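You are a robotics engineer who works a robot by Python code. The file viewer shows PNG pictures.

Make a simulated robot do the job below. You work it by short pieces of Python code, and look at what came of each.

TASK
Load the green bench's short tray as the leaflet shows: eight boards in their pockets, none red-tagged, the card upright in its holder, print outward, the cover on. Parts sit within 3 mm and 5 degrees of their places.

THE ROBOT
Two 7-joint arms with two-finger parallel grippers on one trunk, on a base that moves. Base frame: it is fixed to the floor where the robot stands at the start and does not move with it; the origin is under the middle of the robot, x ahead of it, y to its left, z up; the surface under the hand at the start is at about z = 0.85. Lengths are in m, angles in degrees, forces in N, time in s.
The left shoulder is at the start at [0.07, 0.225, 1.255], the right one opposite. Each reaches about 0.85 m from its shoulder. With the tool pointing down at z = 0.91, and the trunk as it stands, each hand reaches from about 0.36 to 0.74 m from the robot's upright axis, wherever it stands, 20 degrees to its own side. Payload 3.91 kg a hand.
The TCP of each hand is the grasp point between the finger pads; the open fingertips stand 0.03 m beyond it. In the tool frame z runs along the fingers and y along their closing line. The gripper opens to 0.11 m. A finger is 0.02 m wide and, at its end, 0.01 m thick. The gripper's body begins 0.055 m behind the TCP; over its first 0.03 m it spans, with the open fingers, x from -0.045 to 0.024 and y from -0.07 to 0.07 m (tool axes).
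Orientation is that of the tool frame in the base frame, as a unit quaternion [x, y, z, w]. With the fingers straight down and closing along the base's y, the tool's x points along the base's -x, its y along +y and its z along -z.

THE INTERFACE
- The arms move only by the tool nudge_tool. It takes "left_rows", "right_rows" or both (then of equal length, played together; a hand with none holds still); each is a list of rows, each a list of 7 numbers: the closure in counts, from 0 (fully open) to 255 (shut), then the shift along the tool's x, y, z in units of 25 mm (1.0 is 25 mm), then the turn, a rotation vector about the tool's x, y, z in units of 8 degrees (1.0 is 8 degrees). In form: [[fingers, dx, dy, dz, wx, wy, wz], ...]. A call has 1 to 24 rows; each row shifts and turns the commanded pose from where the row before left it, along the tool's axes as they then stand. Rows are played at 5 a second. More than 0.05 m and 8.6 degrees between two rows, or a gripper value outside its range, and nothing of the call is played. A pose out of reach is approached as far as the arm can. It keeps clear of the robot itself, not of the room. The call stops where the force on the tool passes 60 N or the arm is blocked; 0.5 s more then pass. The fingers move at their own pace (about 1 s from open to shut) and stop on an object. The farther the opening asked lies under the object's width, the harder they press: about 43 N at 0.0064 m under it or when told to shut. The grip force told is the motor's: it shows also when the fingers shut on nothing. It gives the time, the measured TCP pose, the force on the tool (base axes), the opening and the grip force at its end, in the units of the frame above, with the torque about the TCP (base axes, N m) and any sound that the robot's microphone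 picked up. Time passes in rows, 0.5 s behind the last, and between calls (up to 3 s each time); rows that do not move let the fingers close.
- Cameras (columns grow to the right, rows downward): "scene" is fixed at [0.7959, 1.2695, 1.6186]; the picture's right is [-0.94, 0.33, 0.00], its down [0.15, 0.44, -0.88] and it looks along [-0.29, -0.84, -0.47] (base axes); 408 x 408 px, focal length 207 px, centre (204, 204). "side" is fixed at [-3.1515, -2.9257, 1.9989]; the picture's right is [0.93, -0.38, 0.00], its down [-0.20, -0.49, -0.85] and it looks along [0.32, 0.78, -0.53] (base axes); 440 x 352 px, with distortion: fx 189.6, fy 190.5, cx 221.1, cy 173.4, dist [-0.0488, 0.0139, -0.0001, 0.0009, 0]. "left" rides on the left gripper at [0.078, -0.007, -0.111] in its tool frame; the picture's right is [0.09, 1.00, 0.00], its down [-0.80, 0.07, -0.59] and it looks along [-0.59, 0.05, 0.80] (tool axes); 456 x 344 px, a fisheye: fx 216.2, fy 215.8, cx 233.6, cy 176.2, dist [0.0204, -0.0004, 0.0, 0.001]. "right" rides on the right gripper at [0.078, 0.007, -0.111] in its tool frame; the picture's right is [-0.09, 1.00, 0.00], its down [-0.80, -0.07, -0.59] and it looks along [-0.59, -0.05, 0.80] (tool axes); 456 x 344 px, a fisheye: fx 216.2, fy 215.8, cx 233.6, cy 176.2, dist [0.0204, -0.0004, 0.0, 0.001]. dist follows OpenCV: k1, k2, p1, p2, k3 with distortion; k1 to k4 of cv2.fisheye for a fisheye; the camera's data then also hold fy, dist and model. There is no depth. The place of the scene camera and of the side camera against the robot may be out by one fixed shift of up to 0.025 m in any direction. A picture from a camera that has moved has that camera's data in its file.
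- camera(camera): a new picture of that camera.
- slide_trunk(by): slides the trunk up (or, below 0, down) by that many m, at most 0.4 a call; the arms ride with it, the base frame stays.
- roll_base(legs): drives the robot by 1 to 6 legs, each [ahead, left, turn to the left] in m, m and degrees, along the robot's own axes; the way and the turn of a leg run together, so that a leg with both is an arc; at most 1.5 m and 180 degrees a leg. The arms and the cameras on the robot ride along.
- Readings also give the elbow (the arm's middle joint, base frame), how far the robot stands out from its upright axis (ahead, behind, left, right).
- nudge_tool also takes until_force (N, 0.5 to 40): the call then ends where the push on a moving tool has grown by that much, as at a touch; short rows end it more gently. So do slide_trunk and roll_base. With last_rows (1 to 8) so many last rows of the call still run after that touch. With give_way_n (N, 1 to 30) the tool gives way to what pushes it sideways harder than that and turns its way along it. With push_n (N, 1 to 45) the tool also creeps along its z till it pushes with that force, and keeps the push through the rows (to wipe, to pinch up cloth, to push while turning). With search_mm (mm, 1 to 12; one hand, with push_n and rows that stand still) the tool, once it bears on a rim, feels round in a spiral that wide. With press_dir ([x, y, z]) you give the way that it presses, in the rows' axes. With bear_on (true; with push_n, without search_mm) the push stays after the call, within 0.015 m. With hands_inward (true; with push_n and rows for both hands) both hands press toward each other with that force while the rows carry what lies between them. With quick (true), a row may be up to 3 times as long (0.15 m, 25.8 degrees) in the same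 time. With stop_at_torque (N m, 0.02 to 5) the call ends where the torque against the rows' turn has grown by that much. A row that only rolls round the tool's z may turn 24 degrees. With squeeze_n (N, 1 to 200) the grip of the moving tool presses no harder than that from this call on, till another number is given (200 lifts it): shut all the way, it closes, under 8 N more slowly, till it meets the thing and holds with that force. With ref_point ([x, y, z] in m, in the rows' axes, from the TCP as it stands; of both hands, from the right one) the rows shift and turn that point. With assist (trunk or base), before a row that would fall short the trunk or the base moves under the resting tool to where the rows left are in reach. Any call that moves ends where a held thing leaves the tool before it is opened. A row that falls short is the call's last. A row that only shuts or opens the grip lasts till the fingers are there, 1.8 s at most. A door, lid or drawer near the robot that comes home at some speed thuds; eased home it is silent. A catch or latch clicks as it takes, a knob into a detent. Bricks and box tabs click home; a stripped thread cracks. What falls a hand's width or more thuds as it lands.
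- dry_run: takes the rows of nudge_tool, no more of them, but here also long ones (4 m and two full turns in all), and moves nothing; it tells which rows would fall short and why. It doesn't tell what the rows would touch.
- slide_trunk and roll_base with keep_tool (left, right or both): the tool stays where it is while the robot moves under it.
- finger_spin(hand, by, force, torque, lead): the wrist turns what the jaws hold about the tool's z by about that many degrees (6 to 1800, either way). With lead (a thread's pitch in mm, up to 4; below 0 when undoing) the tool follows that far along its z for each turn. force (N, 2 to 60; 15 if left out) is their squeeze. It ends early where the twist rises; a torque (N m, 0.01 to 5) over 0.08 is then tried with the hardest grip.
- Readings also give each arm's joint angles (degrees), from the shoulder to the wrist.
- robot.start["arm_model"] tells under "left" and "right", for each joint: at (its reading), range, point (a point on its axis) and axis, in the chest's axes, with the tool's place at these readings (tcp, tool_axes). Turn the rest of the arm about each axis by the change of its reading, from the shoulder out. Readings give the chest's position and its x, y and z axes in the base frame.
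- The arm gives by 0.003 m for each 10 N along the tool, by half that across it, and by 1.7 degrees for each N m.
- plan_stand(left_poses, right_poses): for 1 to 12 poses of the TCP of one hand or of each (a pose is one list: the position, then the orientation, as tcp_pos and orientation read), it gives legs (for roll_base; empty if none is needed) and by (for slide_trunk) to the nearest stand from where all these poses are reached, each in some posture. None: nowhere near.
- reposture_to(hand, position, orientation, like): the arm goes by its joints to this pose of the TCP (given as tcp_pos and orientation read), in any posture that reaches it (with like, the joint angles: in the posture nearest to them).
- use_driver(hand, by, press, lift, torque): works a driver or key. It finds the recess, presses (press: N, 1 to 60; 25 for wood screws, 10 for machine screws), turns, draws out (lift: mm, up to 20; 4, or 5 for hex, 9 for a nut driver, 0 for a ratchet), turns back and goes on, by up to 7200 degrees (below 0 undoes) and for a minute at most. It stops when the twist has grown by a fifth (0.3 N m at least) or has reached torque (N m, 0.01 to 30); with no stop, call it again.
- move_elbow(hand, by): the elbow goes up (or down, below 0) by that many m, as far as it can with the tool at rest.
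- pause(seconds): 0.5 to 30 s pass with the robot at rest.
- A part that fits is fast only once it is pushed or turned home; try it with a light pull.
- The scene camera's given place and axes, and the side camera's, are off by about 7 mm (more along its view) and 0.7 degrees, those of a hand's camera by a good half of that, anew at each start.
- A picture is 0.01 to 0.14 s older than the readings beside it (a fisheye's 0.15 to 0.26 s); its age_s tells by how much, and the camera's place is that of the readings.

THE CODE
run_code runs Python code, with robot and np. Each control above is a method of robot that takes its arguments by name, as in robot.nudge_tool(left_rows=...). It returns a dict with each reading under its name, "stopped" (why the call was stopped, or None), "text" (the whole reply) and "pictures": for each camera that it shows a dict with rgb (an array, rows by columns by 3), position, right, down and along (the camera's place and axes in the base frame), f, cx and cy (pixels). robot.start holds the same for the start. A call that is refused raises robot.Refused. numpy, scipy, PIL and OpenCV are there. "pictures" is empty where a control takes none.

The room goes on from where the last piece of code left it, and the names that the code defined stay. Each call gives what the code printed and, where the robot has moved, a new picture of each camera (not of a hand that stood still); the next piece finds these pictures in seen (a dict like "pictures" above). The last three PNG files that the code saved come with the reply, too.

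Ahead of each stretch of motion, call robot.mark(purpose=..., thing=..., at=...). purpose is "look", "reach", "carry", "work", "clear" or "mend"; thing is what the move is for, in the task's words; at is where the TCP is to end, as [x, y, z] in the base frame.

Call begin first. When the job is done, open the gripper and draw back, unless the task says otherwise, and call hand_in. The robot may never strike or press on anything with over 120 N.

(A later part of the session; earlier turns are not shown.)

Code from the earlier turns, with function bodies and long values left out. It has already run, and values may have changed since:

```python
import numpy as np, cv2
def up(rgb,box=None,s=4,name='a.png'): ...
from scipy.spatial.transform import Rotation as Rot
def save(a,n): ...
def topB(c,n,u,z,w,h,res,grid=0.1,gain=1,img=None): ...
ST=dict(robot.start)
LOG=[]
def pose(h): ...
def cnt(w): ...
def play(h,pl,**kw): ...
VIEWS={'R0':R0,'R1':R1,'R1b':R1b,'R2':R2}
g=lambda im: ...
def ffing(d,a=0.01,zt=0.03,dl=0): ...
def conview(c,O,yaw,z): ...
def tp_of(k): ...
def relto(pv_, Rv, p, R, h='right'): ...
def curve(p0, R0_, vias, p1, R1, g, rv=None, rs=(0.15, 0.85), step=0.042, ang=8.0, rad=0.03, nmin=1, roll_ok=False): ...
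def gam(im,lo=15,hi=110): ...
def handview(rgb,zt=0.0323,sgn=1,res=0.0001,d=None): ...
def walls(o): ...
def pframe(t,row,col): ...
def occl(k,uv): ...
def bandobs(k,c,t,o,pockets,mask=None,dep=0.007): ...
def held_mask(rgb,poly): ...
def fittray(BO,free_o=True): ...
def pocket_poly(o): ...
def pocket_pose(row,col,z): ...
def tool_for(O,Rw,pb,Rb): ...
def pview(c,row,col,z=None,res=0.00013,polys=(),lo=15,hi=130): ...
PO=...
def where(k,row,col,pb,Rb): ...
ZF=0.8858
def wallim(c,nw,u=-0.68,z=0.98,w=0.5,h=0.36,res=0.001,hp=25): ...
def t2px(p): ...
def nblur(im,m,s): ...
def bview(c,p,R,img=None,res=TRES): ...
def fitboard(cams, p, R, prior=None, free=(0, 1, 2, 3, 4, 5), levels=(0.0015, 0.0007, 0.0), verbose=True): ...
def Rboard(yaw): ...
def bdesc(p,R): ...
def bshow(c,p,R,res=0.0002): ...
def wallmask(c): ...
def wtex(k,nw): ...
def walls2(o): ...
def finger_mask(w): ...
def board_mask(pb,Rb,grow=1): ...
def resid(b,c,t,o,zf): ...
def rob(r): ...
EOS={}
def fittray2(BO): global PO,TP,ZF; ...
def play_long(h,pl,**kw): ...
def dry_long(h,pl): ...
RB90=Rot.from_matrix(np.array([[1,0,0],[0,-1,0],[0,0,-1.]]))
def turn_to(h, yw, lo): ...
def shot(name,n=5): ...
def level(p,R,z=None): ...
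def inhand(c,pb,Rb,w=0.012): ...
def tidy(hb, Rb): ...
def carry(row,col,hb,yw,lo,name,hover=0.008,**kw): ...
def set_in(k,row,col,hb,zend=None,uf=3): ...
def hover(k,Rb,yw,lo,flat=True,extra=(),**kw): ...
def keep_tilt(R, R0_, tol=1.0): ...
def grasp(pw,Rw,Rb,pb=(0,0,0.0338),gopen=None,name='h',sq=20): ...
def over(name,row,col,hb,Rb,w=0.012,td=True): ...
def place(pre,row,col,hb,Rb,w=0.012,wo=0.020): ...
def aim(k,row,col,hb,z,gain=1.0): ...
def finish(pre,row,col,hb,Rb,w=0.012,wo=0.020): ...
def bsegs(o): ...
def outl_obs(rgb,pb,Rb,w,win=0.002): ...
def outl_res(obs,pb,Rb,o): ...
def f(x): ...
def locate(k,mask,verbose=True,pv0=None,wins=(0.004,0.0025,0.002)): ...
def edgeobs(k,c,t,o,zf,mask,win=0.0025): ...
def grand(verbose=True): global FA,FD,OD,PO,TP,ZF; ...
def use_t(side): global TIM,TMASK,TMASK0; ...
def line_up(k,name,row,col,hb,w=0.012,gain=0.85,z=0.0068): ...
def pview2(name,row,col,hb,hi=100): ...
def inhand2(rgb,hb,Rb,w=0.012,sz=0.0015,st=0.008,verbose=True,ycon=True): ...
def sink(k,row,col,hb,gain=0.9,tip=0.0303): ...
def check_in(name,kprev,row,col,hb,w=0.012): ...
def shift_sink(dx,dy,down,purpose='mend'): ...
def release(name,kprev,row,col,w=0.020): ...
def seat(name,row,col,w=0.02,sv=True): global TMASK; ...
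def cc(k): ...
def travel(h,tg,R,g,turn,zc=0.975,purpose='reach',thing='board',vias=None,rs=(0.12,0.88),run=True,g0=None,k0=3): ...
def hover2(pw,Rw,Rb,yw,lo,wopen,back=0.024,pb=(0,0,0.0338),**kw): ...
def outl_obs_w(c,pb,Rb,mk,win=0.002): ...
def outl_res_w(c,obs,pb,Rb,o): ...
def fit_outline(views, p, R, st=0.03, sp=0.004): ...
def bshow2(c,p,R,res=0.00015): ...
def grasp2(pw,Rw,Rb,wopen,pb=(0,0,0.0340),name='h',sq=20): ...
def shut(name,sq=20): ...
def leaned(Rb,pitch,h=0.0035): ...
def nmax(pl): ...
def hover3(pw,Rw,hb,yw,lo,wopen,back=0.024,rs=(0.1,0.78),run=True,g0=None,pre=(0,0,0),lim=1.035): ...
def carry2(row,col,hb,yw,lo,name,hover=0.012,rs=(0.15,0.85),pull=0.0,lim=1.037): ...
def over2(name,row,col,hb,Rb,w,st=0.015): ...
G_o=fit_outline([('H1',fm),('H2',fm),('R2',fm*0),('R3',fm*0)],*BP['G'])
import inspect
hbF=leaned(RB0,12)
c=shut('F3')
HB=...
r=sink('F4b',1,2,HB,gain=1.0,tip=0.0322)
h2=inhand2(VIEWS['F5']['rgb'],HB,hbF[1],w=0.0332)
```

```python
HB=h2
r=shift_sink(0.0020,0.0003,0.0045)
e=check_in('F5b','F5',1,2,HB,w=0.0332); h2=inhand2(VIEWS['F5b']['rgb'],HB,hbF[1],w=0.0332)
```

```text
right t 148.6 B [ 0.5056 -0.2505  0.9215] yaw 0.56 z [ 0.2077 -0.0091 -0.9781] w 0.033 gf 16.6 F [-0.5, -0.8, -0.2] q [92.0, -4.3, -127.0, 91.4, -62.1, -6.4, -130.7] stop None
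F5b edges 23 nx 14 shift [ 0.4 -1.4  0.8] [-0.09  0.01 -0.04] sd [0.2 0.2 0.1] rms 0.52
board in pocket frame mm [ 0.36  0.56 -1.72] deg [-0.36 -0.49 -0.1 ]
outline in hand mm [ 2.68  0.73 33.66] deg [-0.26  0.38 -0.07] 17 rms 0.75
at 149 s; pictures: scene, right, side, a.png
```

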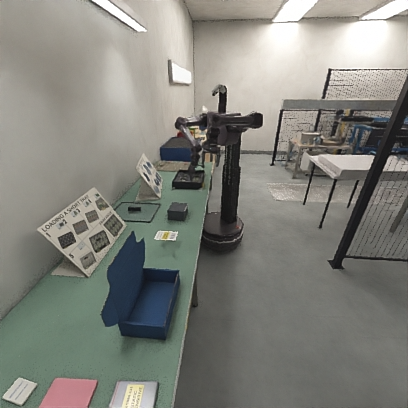

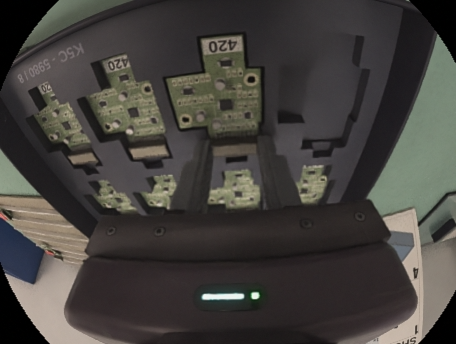

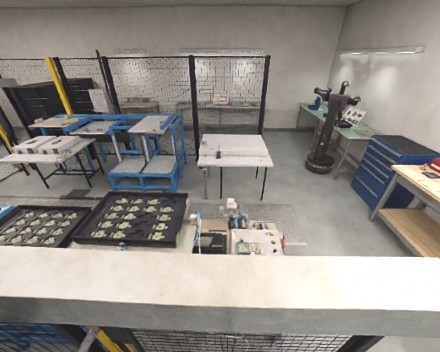

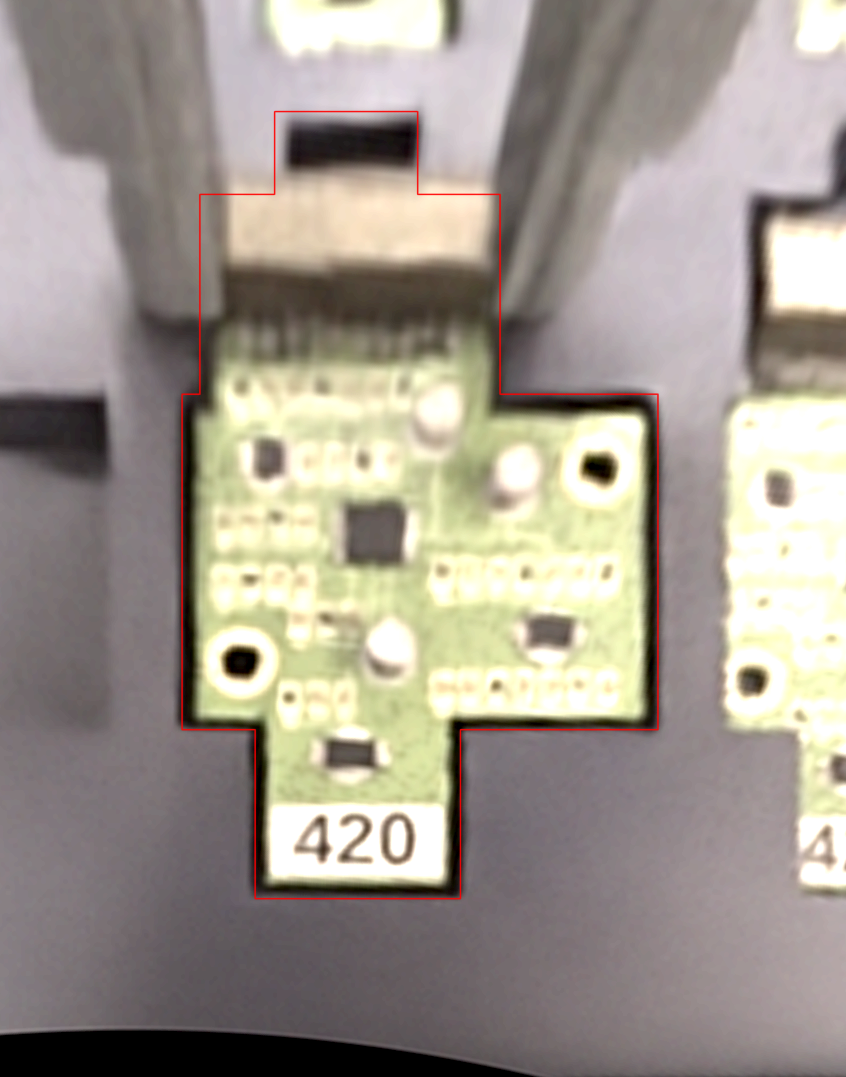

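```python
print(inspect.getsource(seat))
x=release('F6','F5b',1,2,w=0.042); up(VIEWS['F6']['rgb'],None,2,'c.png')
```

```text
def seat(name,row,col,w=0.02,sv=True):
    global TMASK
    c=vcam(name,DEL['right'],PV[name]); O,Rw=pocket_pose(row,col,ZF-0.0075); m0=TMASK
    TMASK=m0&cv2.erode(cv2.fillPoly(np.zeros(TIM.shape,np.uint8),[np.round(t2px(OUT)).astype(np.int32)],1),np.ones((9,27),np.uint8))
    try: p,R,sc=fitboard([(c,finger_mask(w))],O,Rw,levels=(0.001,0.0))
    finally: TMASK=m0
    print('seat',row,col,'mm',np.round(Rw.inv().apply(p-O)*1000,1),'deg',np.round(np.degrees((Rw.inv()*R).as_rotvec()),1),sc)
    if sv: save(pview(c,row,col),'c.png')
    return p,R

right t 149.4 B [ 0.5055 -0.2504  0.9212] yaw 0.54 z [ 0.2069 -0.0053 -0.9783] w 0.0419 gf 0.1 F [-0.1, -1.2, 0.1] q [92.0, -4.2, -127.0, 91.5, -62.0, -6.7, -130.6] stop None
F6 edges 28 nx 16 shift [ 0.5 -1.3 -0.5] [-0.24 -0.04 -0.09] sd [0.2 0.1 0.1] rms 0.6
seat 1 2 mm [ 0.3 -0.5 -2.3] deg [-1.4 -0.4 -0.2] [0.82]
at 149 s; pictures: scene, right, side, c.png
```

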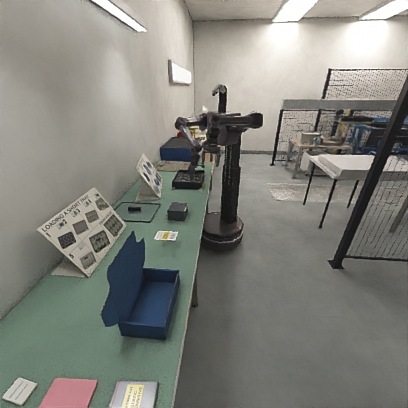

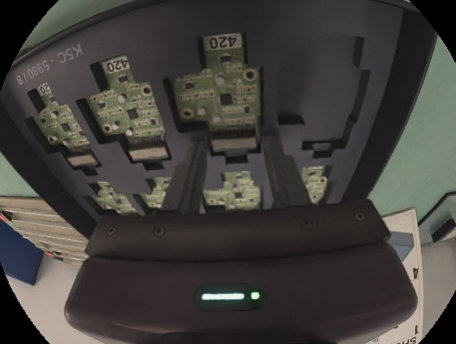

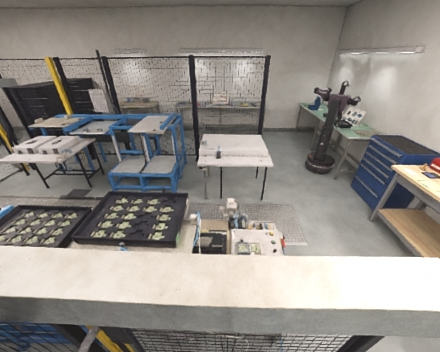

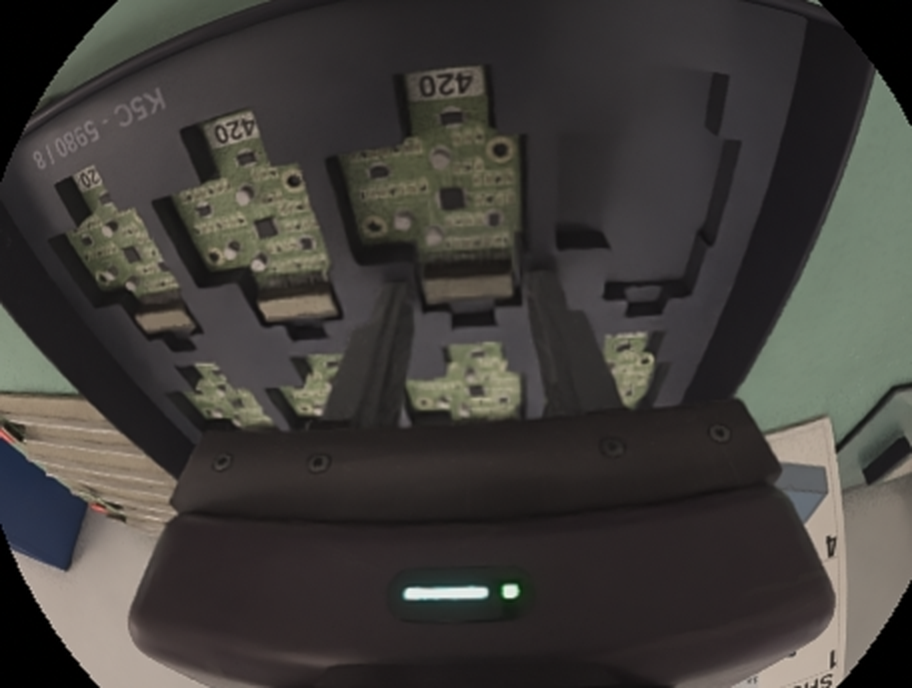

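```python
use_t(90)
pG,RG=G_o
for k in('F1','F2'):
    p,R,sc=fitboard([(cc(k),finger_mask(0.044))],pG,RG); print(k,bdesc(p,R),sc)
    if k=='F1': pG1,RG1=p,R; save(bshow2(cc(k),p,R),'a.png')
pGo,RGo=fit_outline([('F1',finger_mask(0.044)),('F2',finger_mask(0.044))],pG1,RG1,st=0.06)
save(bshow2(cc('F1'),pGo,RGo),'b.png')
save(topB(cc('F1'),0.95,-0.68,0.866,0.24,0.2,0.00025,grid=0.02),'c.png')
```

```text
F1 con [ 0.9137 -0.7066  0.8662] yaw 141.40  pitch(con up) -10.3 roll(lobe up) 6.9 [0.86]
F2 con [ 0.9147 -0.7067  0.8653] yaw 141.31  pitch(con up) -10.0 roll(lobe up) 6.8 [0.85]
outline con [ 0.9124 -0.7065  0.8681] yaw 142.27  pitch(con up) -9.2 roll(lobe up) 7.5 [7, 6] sd [0.7 1.2 2.4] [1.4 1.4 0.7] rms 0.42 [[0.9, 0.2, -1.0]]
at 149 s; pictures: a.png, b.png, c.png
```

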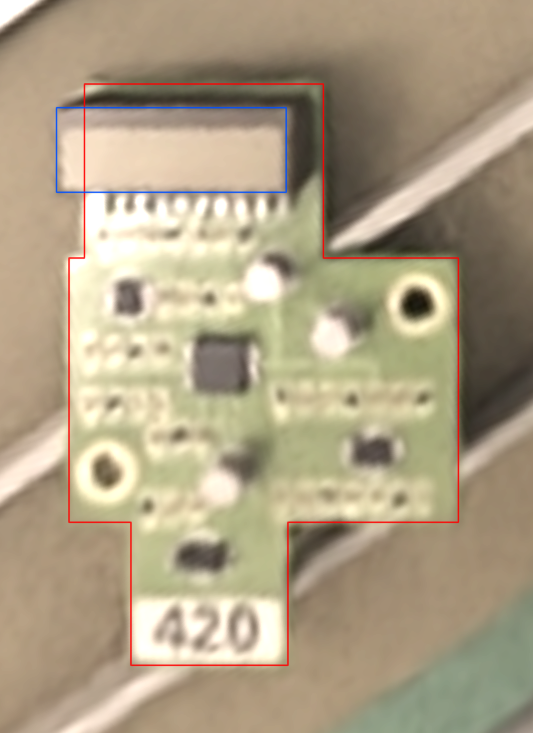

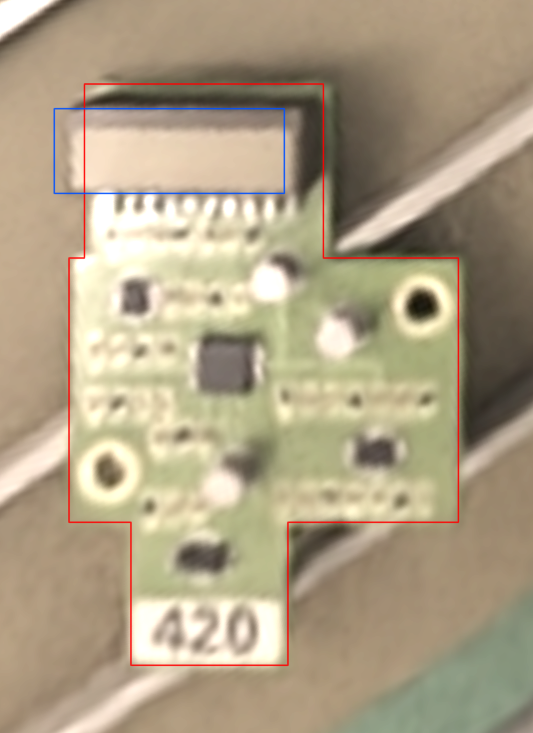

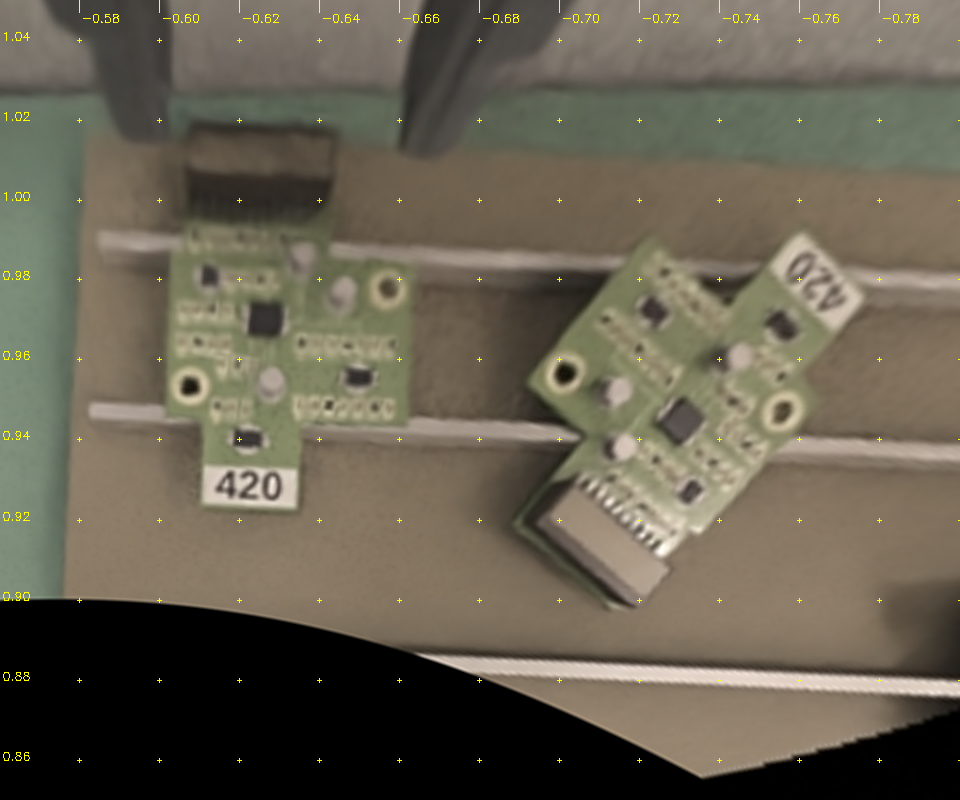

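```python
print([ (l.get('time'),l.get('right_width')) for l in LOG if 'right_width' in l and l.get('time',0)>60])
pG,RG=pG1,RG1
hbG=(np.array([0,0,0.034]),RB90)
r=hover3(pG,RG,hbG,231,360,0.020,run=False,g0=cnt(0.042))
```

```text
[(61.2, 0.0121), (62.5, 0.0121), (63.9, 0.0121), (66.0, 0.0121), (66.8, 0.0201), (69.8, 0.0201), (71.8, 0.0201), (73.3, 0.0123), (76.7, 0.0123), (80.0, 0.0123), (81.2, 0.0123), (82.8, 0.0123), (84.1, 0.0124), (85.2, 0.0124), (86.3, 0.0231), (90.8, 0.0442), (92.7, 0.0442), (94.7, 0.0332), (98.2, 0.0332), (101.5, 0.0332), (102.9, 0.0332), (104.7, 0.0332), (105.7, 0.042), (109.9, 0.0197), (113.9, 0.0197), (115.7, 0.0197), (117.2, 0.0119), (121.9, 0.0119), (122.6, 0.0119), (124.2, 0.0119), (124.9, 0.0199), (129.9, 0.0436), (131.4, 0.0436), (132.8, 0.033), (136.7, 0.033), (141.2, 0.033), (145.2, 0.033), (145.8, 0.033), (147.4, 0.033), (148.6, 0.033), (149.4, 0.0419)]
tool [ 0.9012 -0.7058  0.9228] [ 0.21 -0.02 -0.98] nearest to wall n 0.972
23 rows; every row is in reach
at 149 s; pictures: scene, side
```

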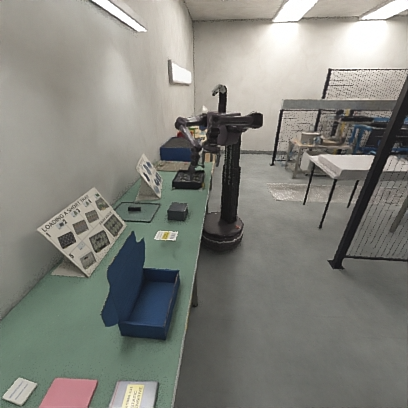

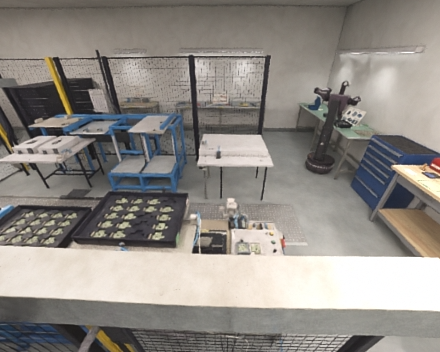

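```python
r=hover3(pG,RG,hbG,231,360,0.020,g0=cnt(0.042))
c=shot('G1'); use_t(90)
p,R,sc=fitboard([(c,finger_mask(0.020))],pG,RG); print(bdesc(p,R),sc)
po,Ro=fit_outline([('G1',finger_mask(0.020))],p,R,st=0.03)
save(bshow2(c,p,R),'b.png'); up(c['rgb'],None,2,'a.png')
```

```text
tool [ 0.9012 -0.7058  0.9228] [ 0.21 -0.02 -0.98] nearest to wall n 0.972
23 rows; every row is in reach
right t 155.0 B [ 0.9025 -0.7069  0.922 ] yaw -127.36 z [ 0.2167 -0.0117 -0.9762] w 0.0202 gf 0.1 F [0.5, 0.9, -0.2] q [85.9, 87.7, -120.7, 84.1, -46.3, -5.7, -100.8] stop None
con [ 0.9147 -0.7069  0.865 ] yaw 141.64  pitch(con up) -10.8 roll(lobe up) 6.5 [0.89]
outline con [ 0.9145 -0.7069  0.8654] yaw 141.99  pitch(con up) -10.2 roll(lobe up) 6.8 [10] sd [0.4 0.3 1.3] [1.1 1.6 0.4] rms 0.62 []
at 155 s; pictures: scene, right, side, b.png, a.png
```

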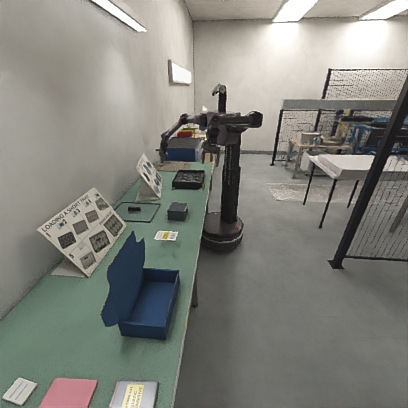

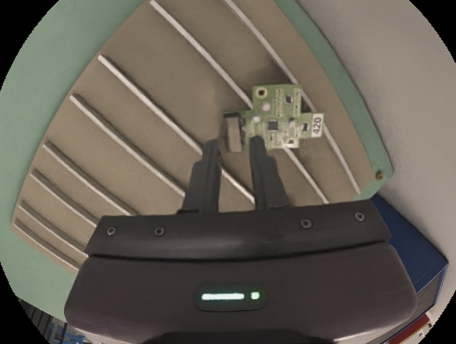

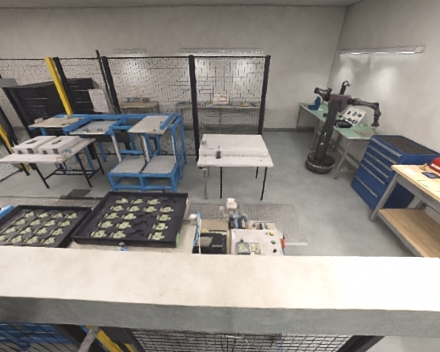

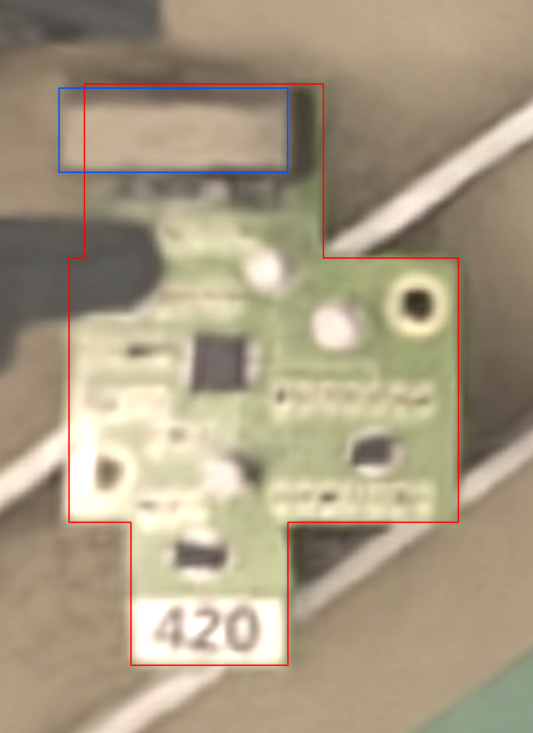

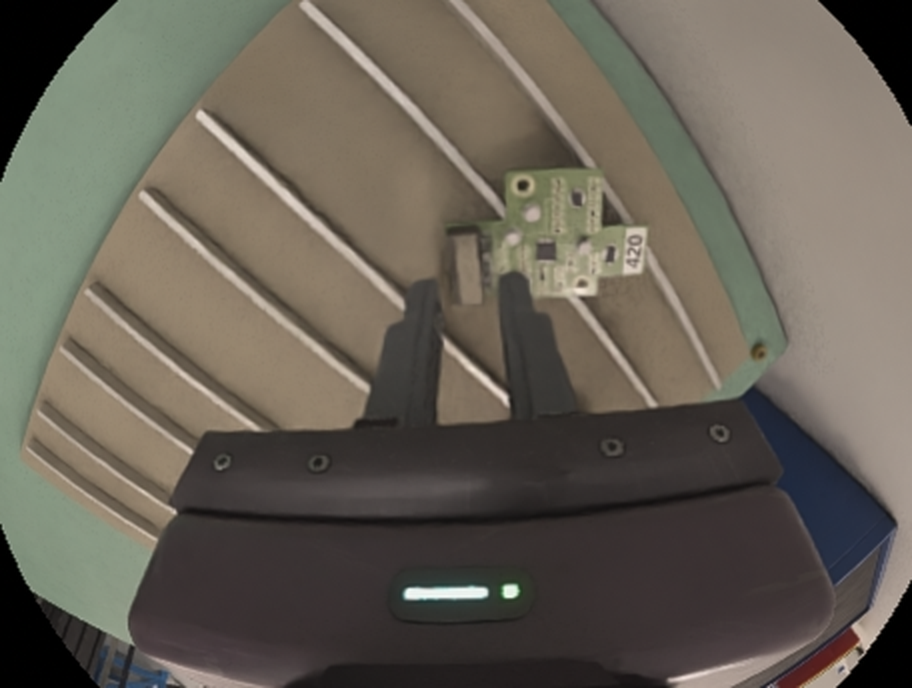

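```python
pw=(p+po)/2; Rw=R*Rot.from_rotvec((R.inv()*Ro).as_rotvec()/2); print(bdesc(pw,Rw))
r,hb=grasp2(pw,Rw,RB90,0.020,pb=(0.001,0,0.034),name='G')
```

```text
con [ 0.9146 -0.7069  0.8652] yaw 141.82  pitch(con up) -10.5 roll(lobe up) 6.6
right t 156.5 B [ 0.9063 -0.708   0.9   ] yaw -126.67 z [ 0.2152 -0.0116 -0.9765] w 0.0202 gf 0.1 F [-0.1, 0.2, 0.5] q [82.3, 84.2, -122.3, 80.3, -41.4, -3.5, -100.1] stop None
under hand mm [ 3.  -0.6 33.7] deg [ 0.62  0.73 -0.63] [0.87]
at 156 s; pictures: scene, right, side, b.png, a.png
```

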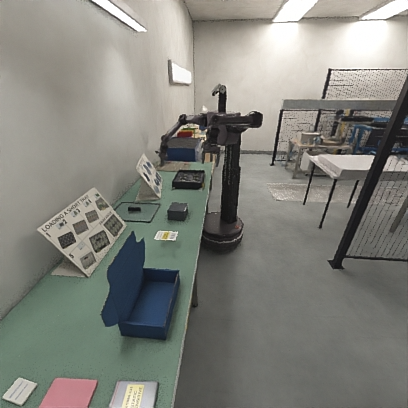

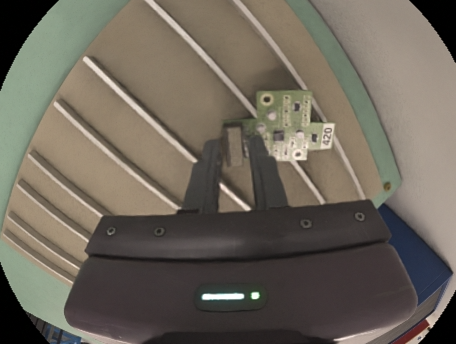

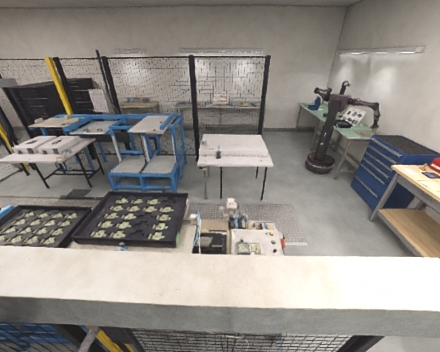

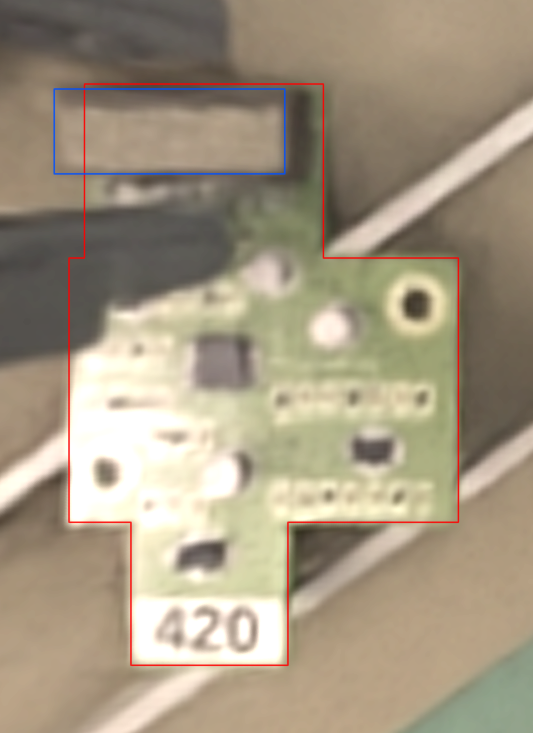

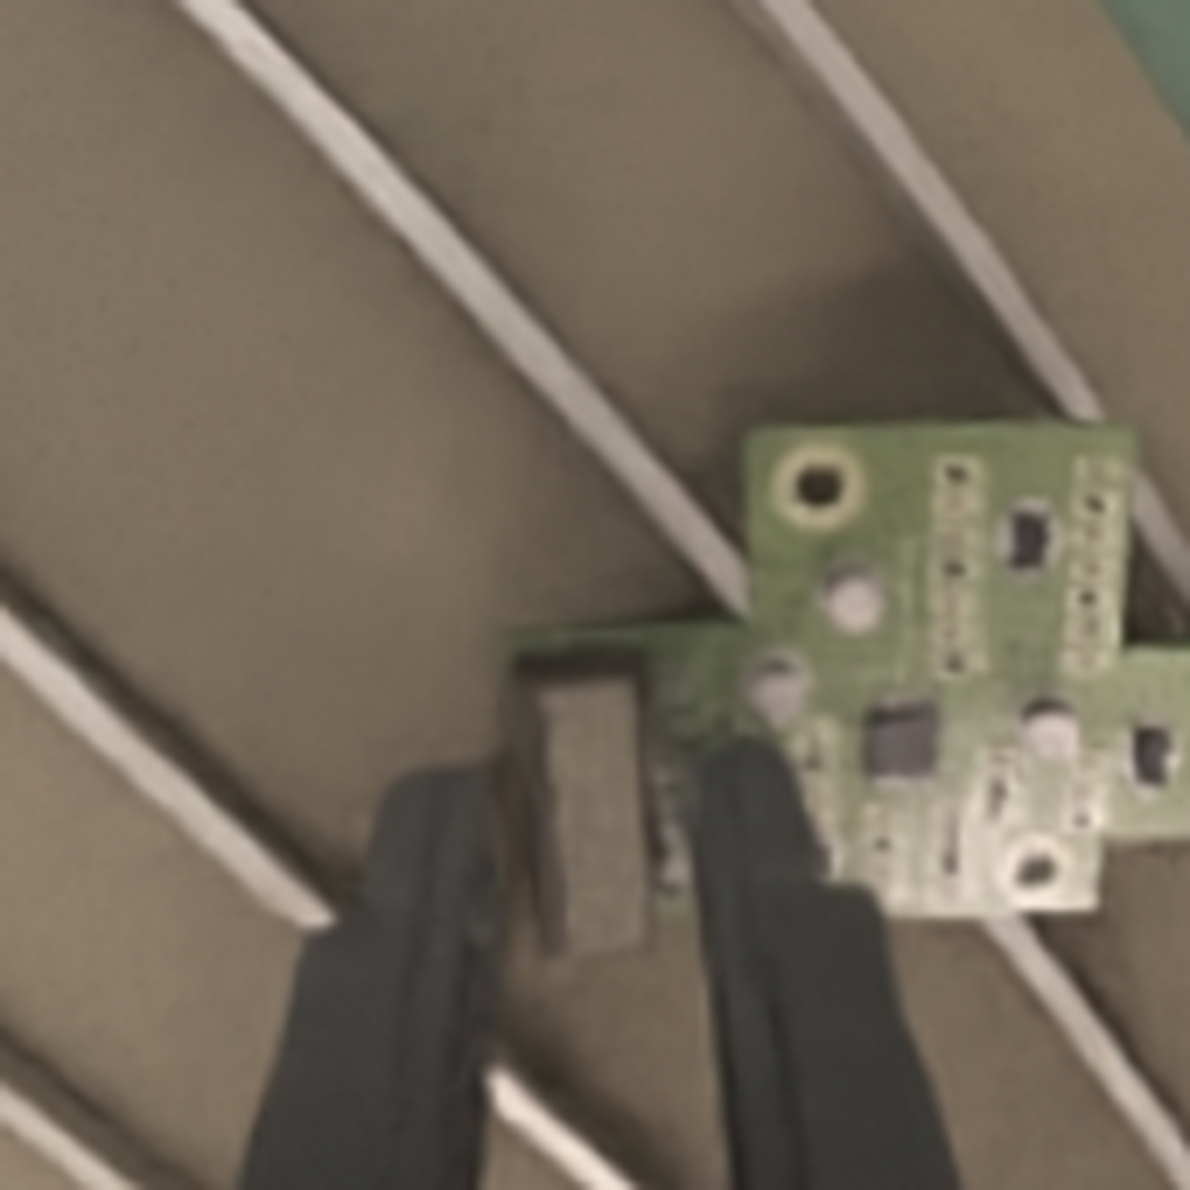

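```python
c=shut('G3'); HB=inhand(c,hb[0]*[1,0,1],RB90,0.012)
print(ST['right_width'])
if 0.0105<ST['right_width']<0.0135:
    r=carry2(1,3,HB,90,233,'G4',pull=0.012,hover=0.013)
    if r is not None:
        HB=over2('G4',1,3,HB,RB90,0.012); up(VIEWS['G4']['rgb'],None,2,'a.png')
```

```text
right t 157.8 B [ 0.9062 -0.7081  0.8998] yaw -126.67 z [ 0.2152 -0.0116 -0.9765] w 0.0122 gf 16.9 F [0.0, 0.9, -0.5] q [82.2, 84.2, -122.3, 80.3, -41.4, -3.5, -100.1] stop None
in hand mm [ 3.  -0.5 33. ] deg [ 0.41 -0.08 -0.21] [0.87]
0.0122
nearest to wall 0.968
25 rows; every row is in reach
right t 164.4 B [ 0.5061 -0.1758  0.9336] yaw 90.83 z [-0.0051  0.0032 -1.    ] w 0.0122 gf 17.1 F [0.5, 0.2, 0.3] q [80.3, -1.4, -108.7, 70.3, -69.0, -2.9, 116.0] stop None
outline in hand mm [ 2.72 -0.42 33.3 ] deg [ 0.23 -0.93 -0.07] 16 rms 0.44
G4 edges 11 nx 4 shift [-1.1 -0.1  0.2] [-0.06  0.04 -0.06] sd [0.4 0.3 0.4] rms 0.57
board in pocket frame mm [-1.19 -3.88 10.09] deg [-0.3  -0.96  0.28]
[(0, 2, 3), (0, 2, 8), (0, 2, 9), (0, 2, 10), (0, 3, 0), (0, 3, 1), (0, 3, 2), (0, 3, 8), (0, 3, 9), (0, 3, 10), (1, 2, 7)]
at 164 s; pictures: scene, right, side, b.png, c.png, a.png
```

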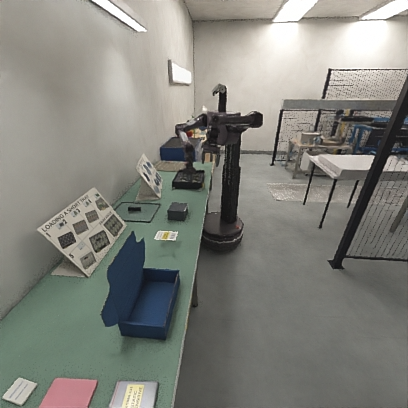

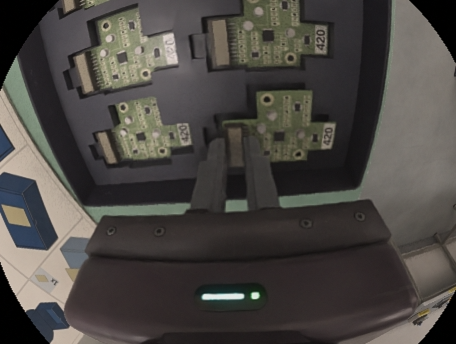

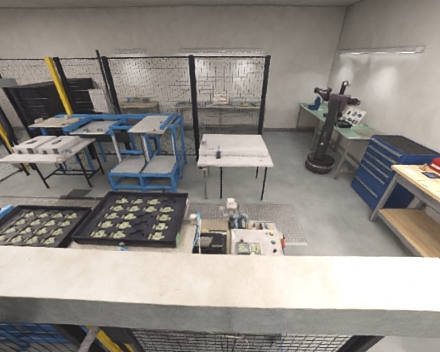

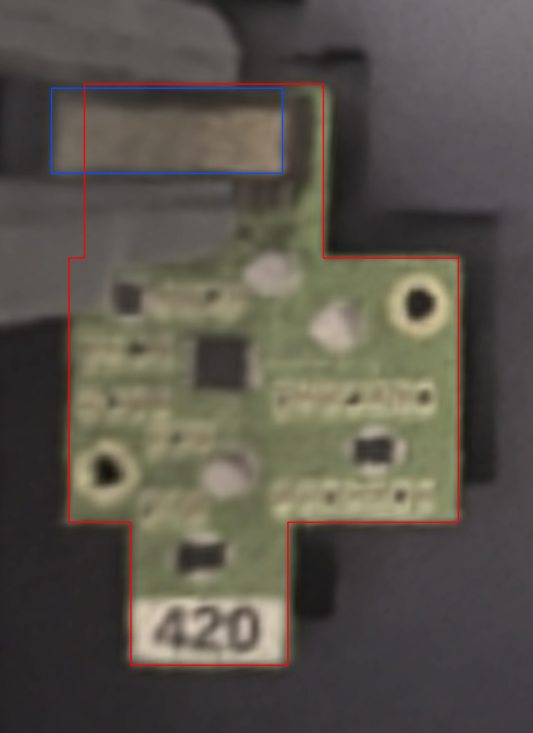

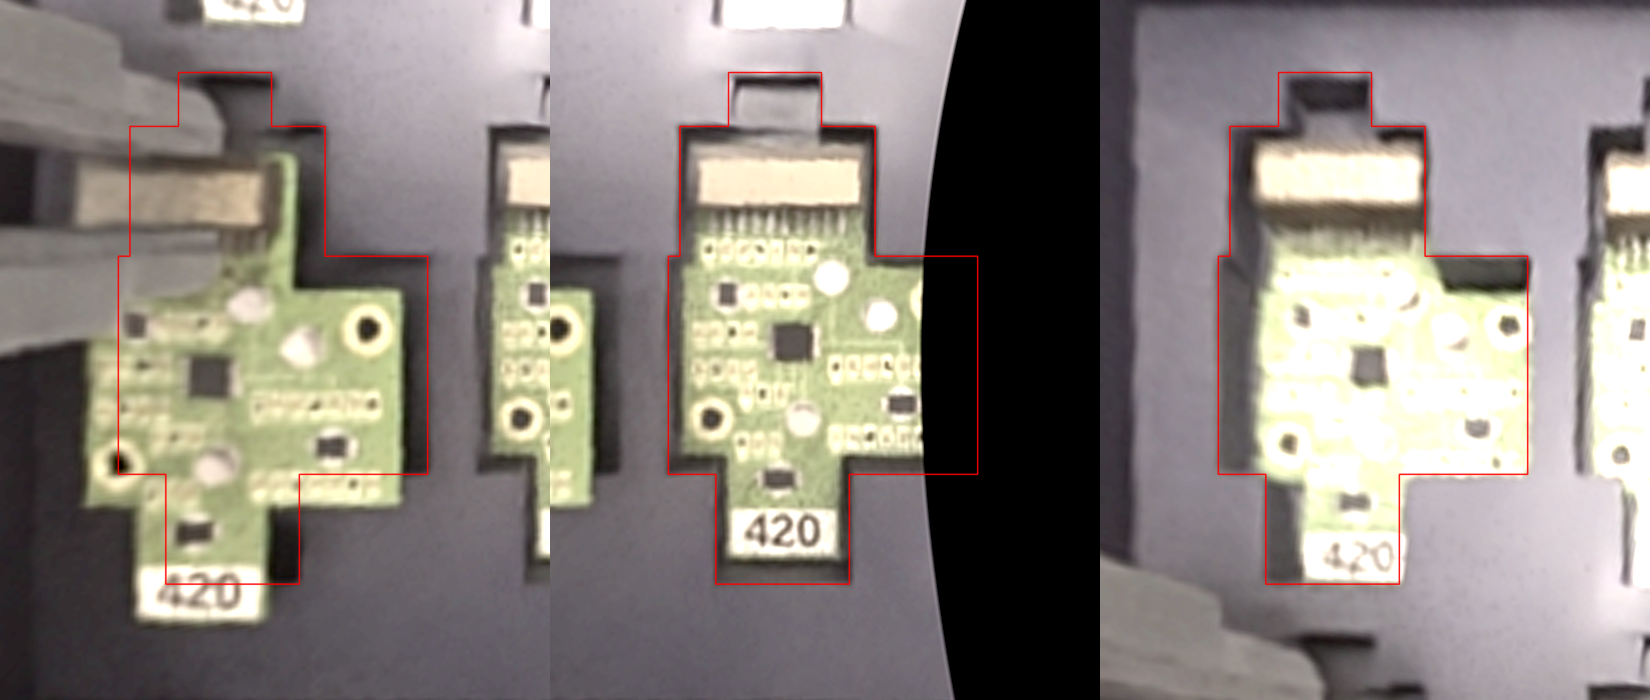

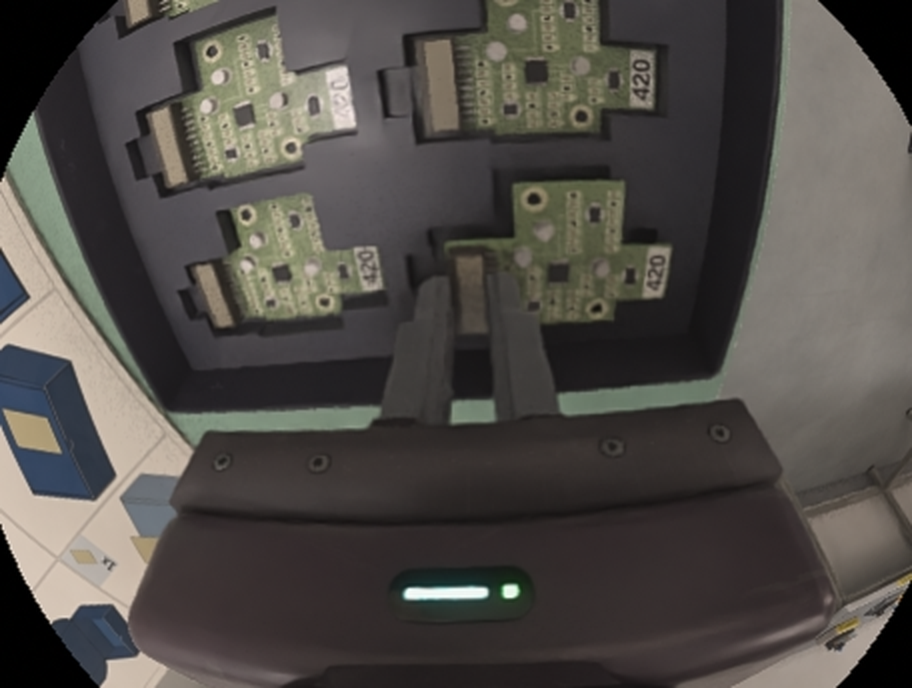

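```python
e=line_up('G4','G4b',1,3,HB,w=0.012,gain=0.9)
print([(b['row'],b['col'],b['wi']) for b in EOS['G4b']])
c=cc('G4b'); save(np.hstack([pview(c,*k,polys=[(pocket_poly(PO),(255,0,0))],hi=100,res=0.0002) for k in [(1,3),(1,2),(0,3)]]),'c.png')
```

```text
right t 165.2 B [ 0.5116 -0.1764  0.9293] yaw 90.32 z [-7.2e-03 -1.0e-04 -1.0e+00] w 0.0122 gf 16.6 F [0.4, -0.6, -0.3] q [79.9, -1.3, -109.0, 69.3, -68.6, -2.8, 115.4] stop None
G4b edges 12 nx 4 shift [-0.6 -0.1 -0.1] [-0.02  0.   -0.06] sd [0.4 0.3 0.3] rms 0.39
board in pocket frame mm [-1.28  2.53  5.01] deg [-0.19 -1.05 -0.23]
[(0, 2, 3), (0, 2, 8), (0, 2, 9), (0, 2, 10), (0, 3, 0), (0, 3, 1), (0, 3, 2), (0, 3, 8), (0, 3, 9), (0, 3, 10), (1, 2, 6), (1, 2, 7)]
at 165 s; pictures: scene, right, side, c.png
```

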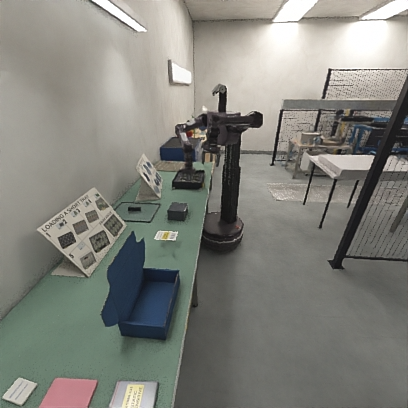

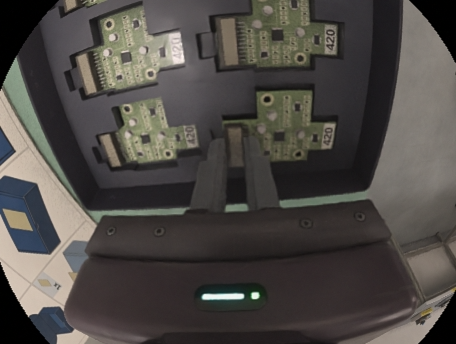

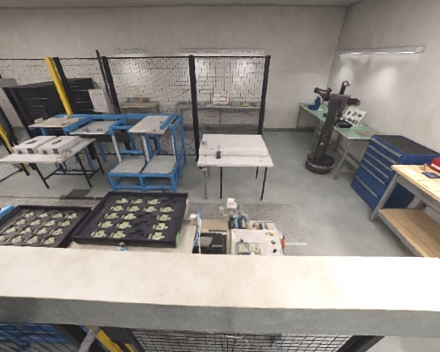

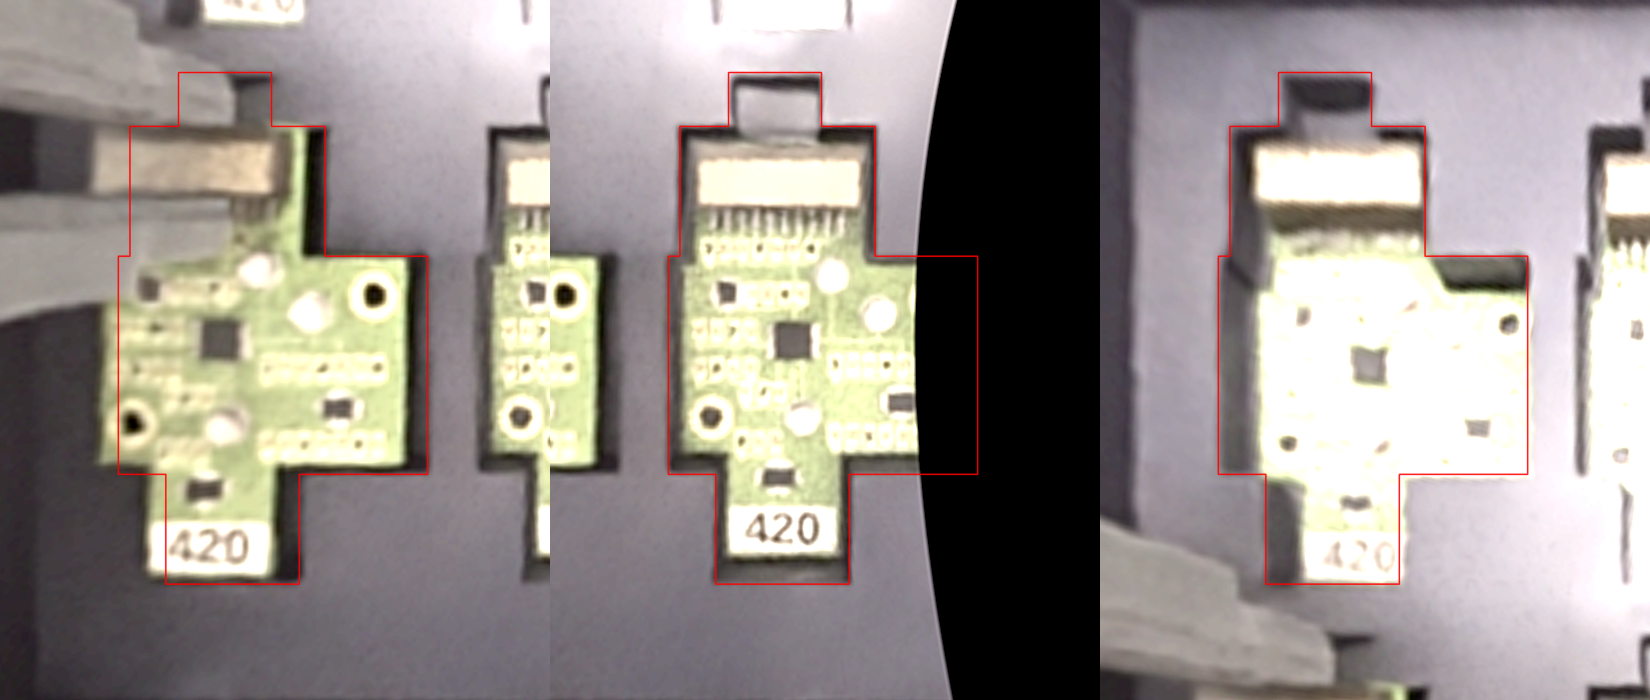

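```python
r=shift_sink(0.0014,-0.0021,0.0066,purpose='carry')
e=check_in('G5','G4b',1,3,HB,w=0.012); h2=inhand2(VIEWS['G5']['rgb'],HB,RB90,w=0.012)
```

```text
right t 167.5 B [ 0.5086 -0.1782  0.924 ] yaw 90.32 z [-7.2e-03 -1.0e-04 -1.0e+00] w 0.0122 gf 16.4 F [0.4, -0.2, -0.4] q [79.3, -1.2, -109.2, 69.4, -68.2, -3.4, 115.5] stop None
G5 edges 14 nx 7 shift [ 0.4 -0.6 -0. ] [-0.03  0.06  0.01] sd [0.3 0.2 0.3] rms 0.73
board in pocket frame mm [ 1.07 -0.74  0.13] deg [-0.3  -1.   -0.08]
outline in hand mm [ 2.1  -0.25 34.04] deg [ 0.   -0.86  0.15] 16 rms 0.65
at 167 s; pictures: scene, right, side, a.png
```

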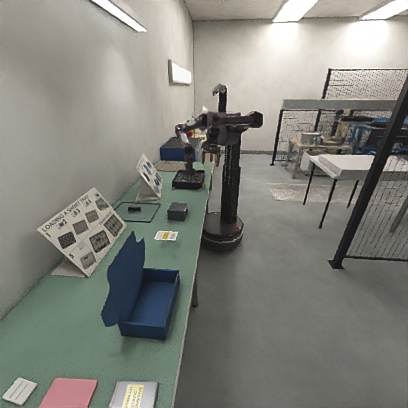

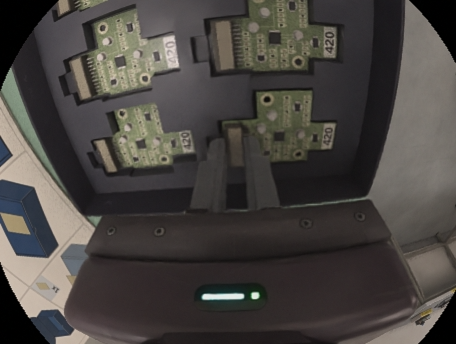

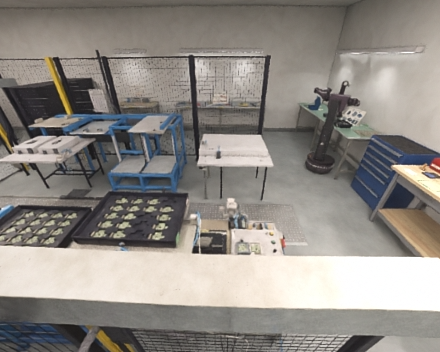

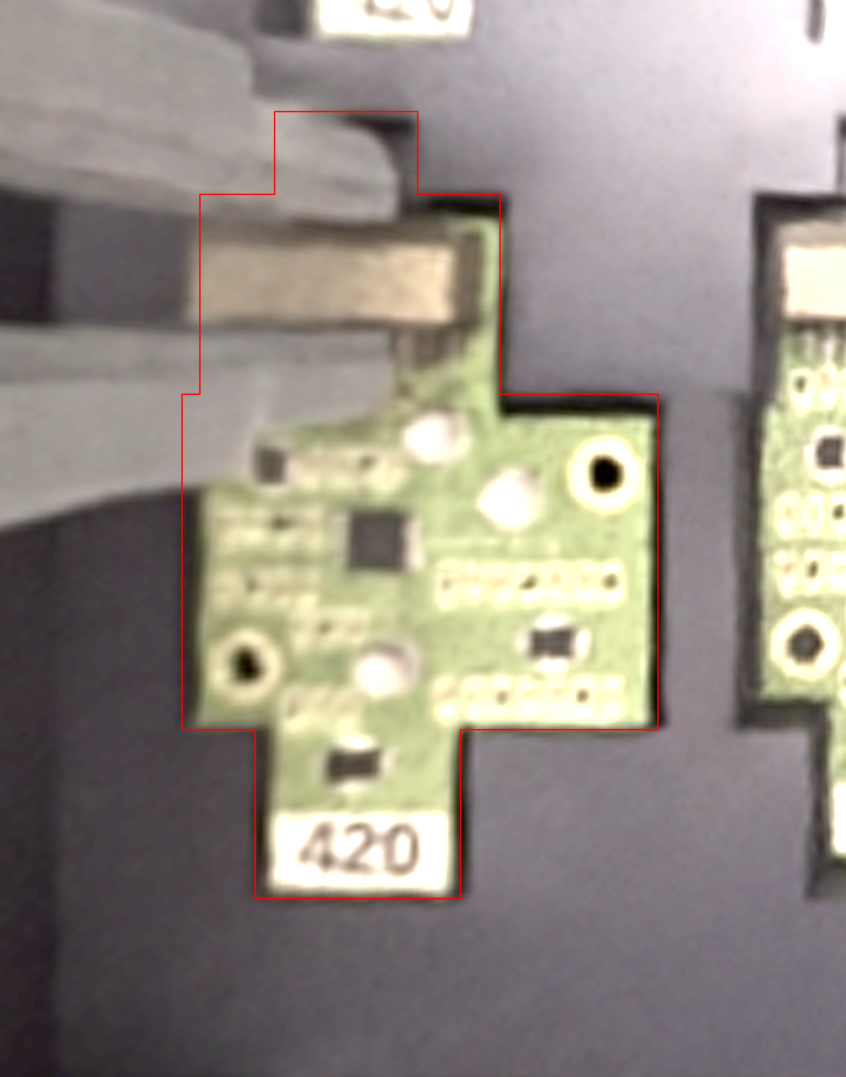

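```python
p0,R0_=pose('right'); O,Rw=pocket_pose(0,0,ZF); p2=p0+Rw.apply([-0.0003,0.0005,-0.002])
robot.mark(purpose='carry',thing='board',at=[float(x) for x in p2])
r=play('right',[(p2,R0_,255)],until_force=5)
e=check_in('G5b','G5',1,3,h2,w=0.012)
if e[2]<-0.0005 and abs(e[0])<0.0016 and abs(e[1])<0.0016:
    x=release('G6','G5b',1,3,w=0.020); up(VIEWS['G6']['rgb'],None,2,'b.png')
```

```text
right t 168.0 B [ 0.5093 -0.1773  0.9218] yaw 90.32 z [-7.2e-03 -1.0e-04 -1.0e+00] w 0.0122 gf 17.0 F [0.4, 0.2, -0.8] q [79.1, -1.4, -109.3, 68.9, -68.1, -3.4, 115.2] stop None
G5b edges 15 nx 7 shift [-0.7 -0.4  1.8] [0.04 0.03 0.12] sd [0.3 0.2 0.3] rms 0.61
board in pocket frame mm [ 0.13 -0.06 -1.24] deg [-0.52 -0.93  0.08]
Traceback (most recent call last):
  File "code99", line 5, in <module>
    if e[2]<-0.0005 and abs(e[0])<0.0016 and abs(e[1])<0.0016:
       ~^^^
IndexError: tuple index out of range
at 168 s; pictures: scene, side, a.png
```

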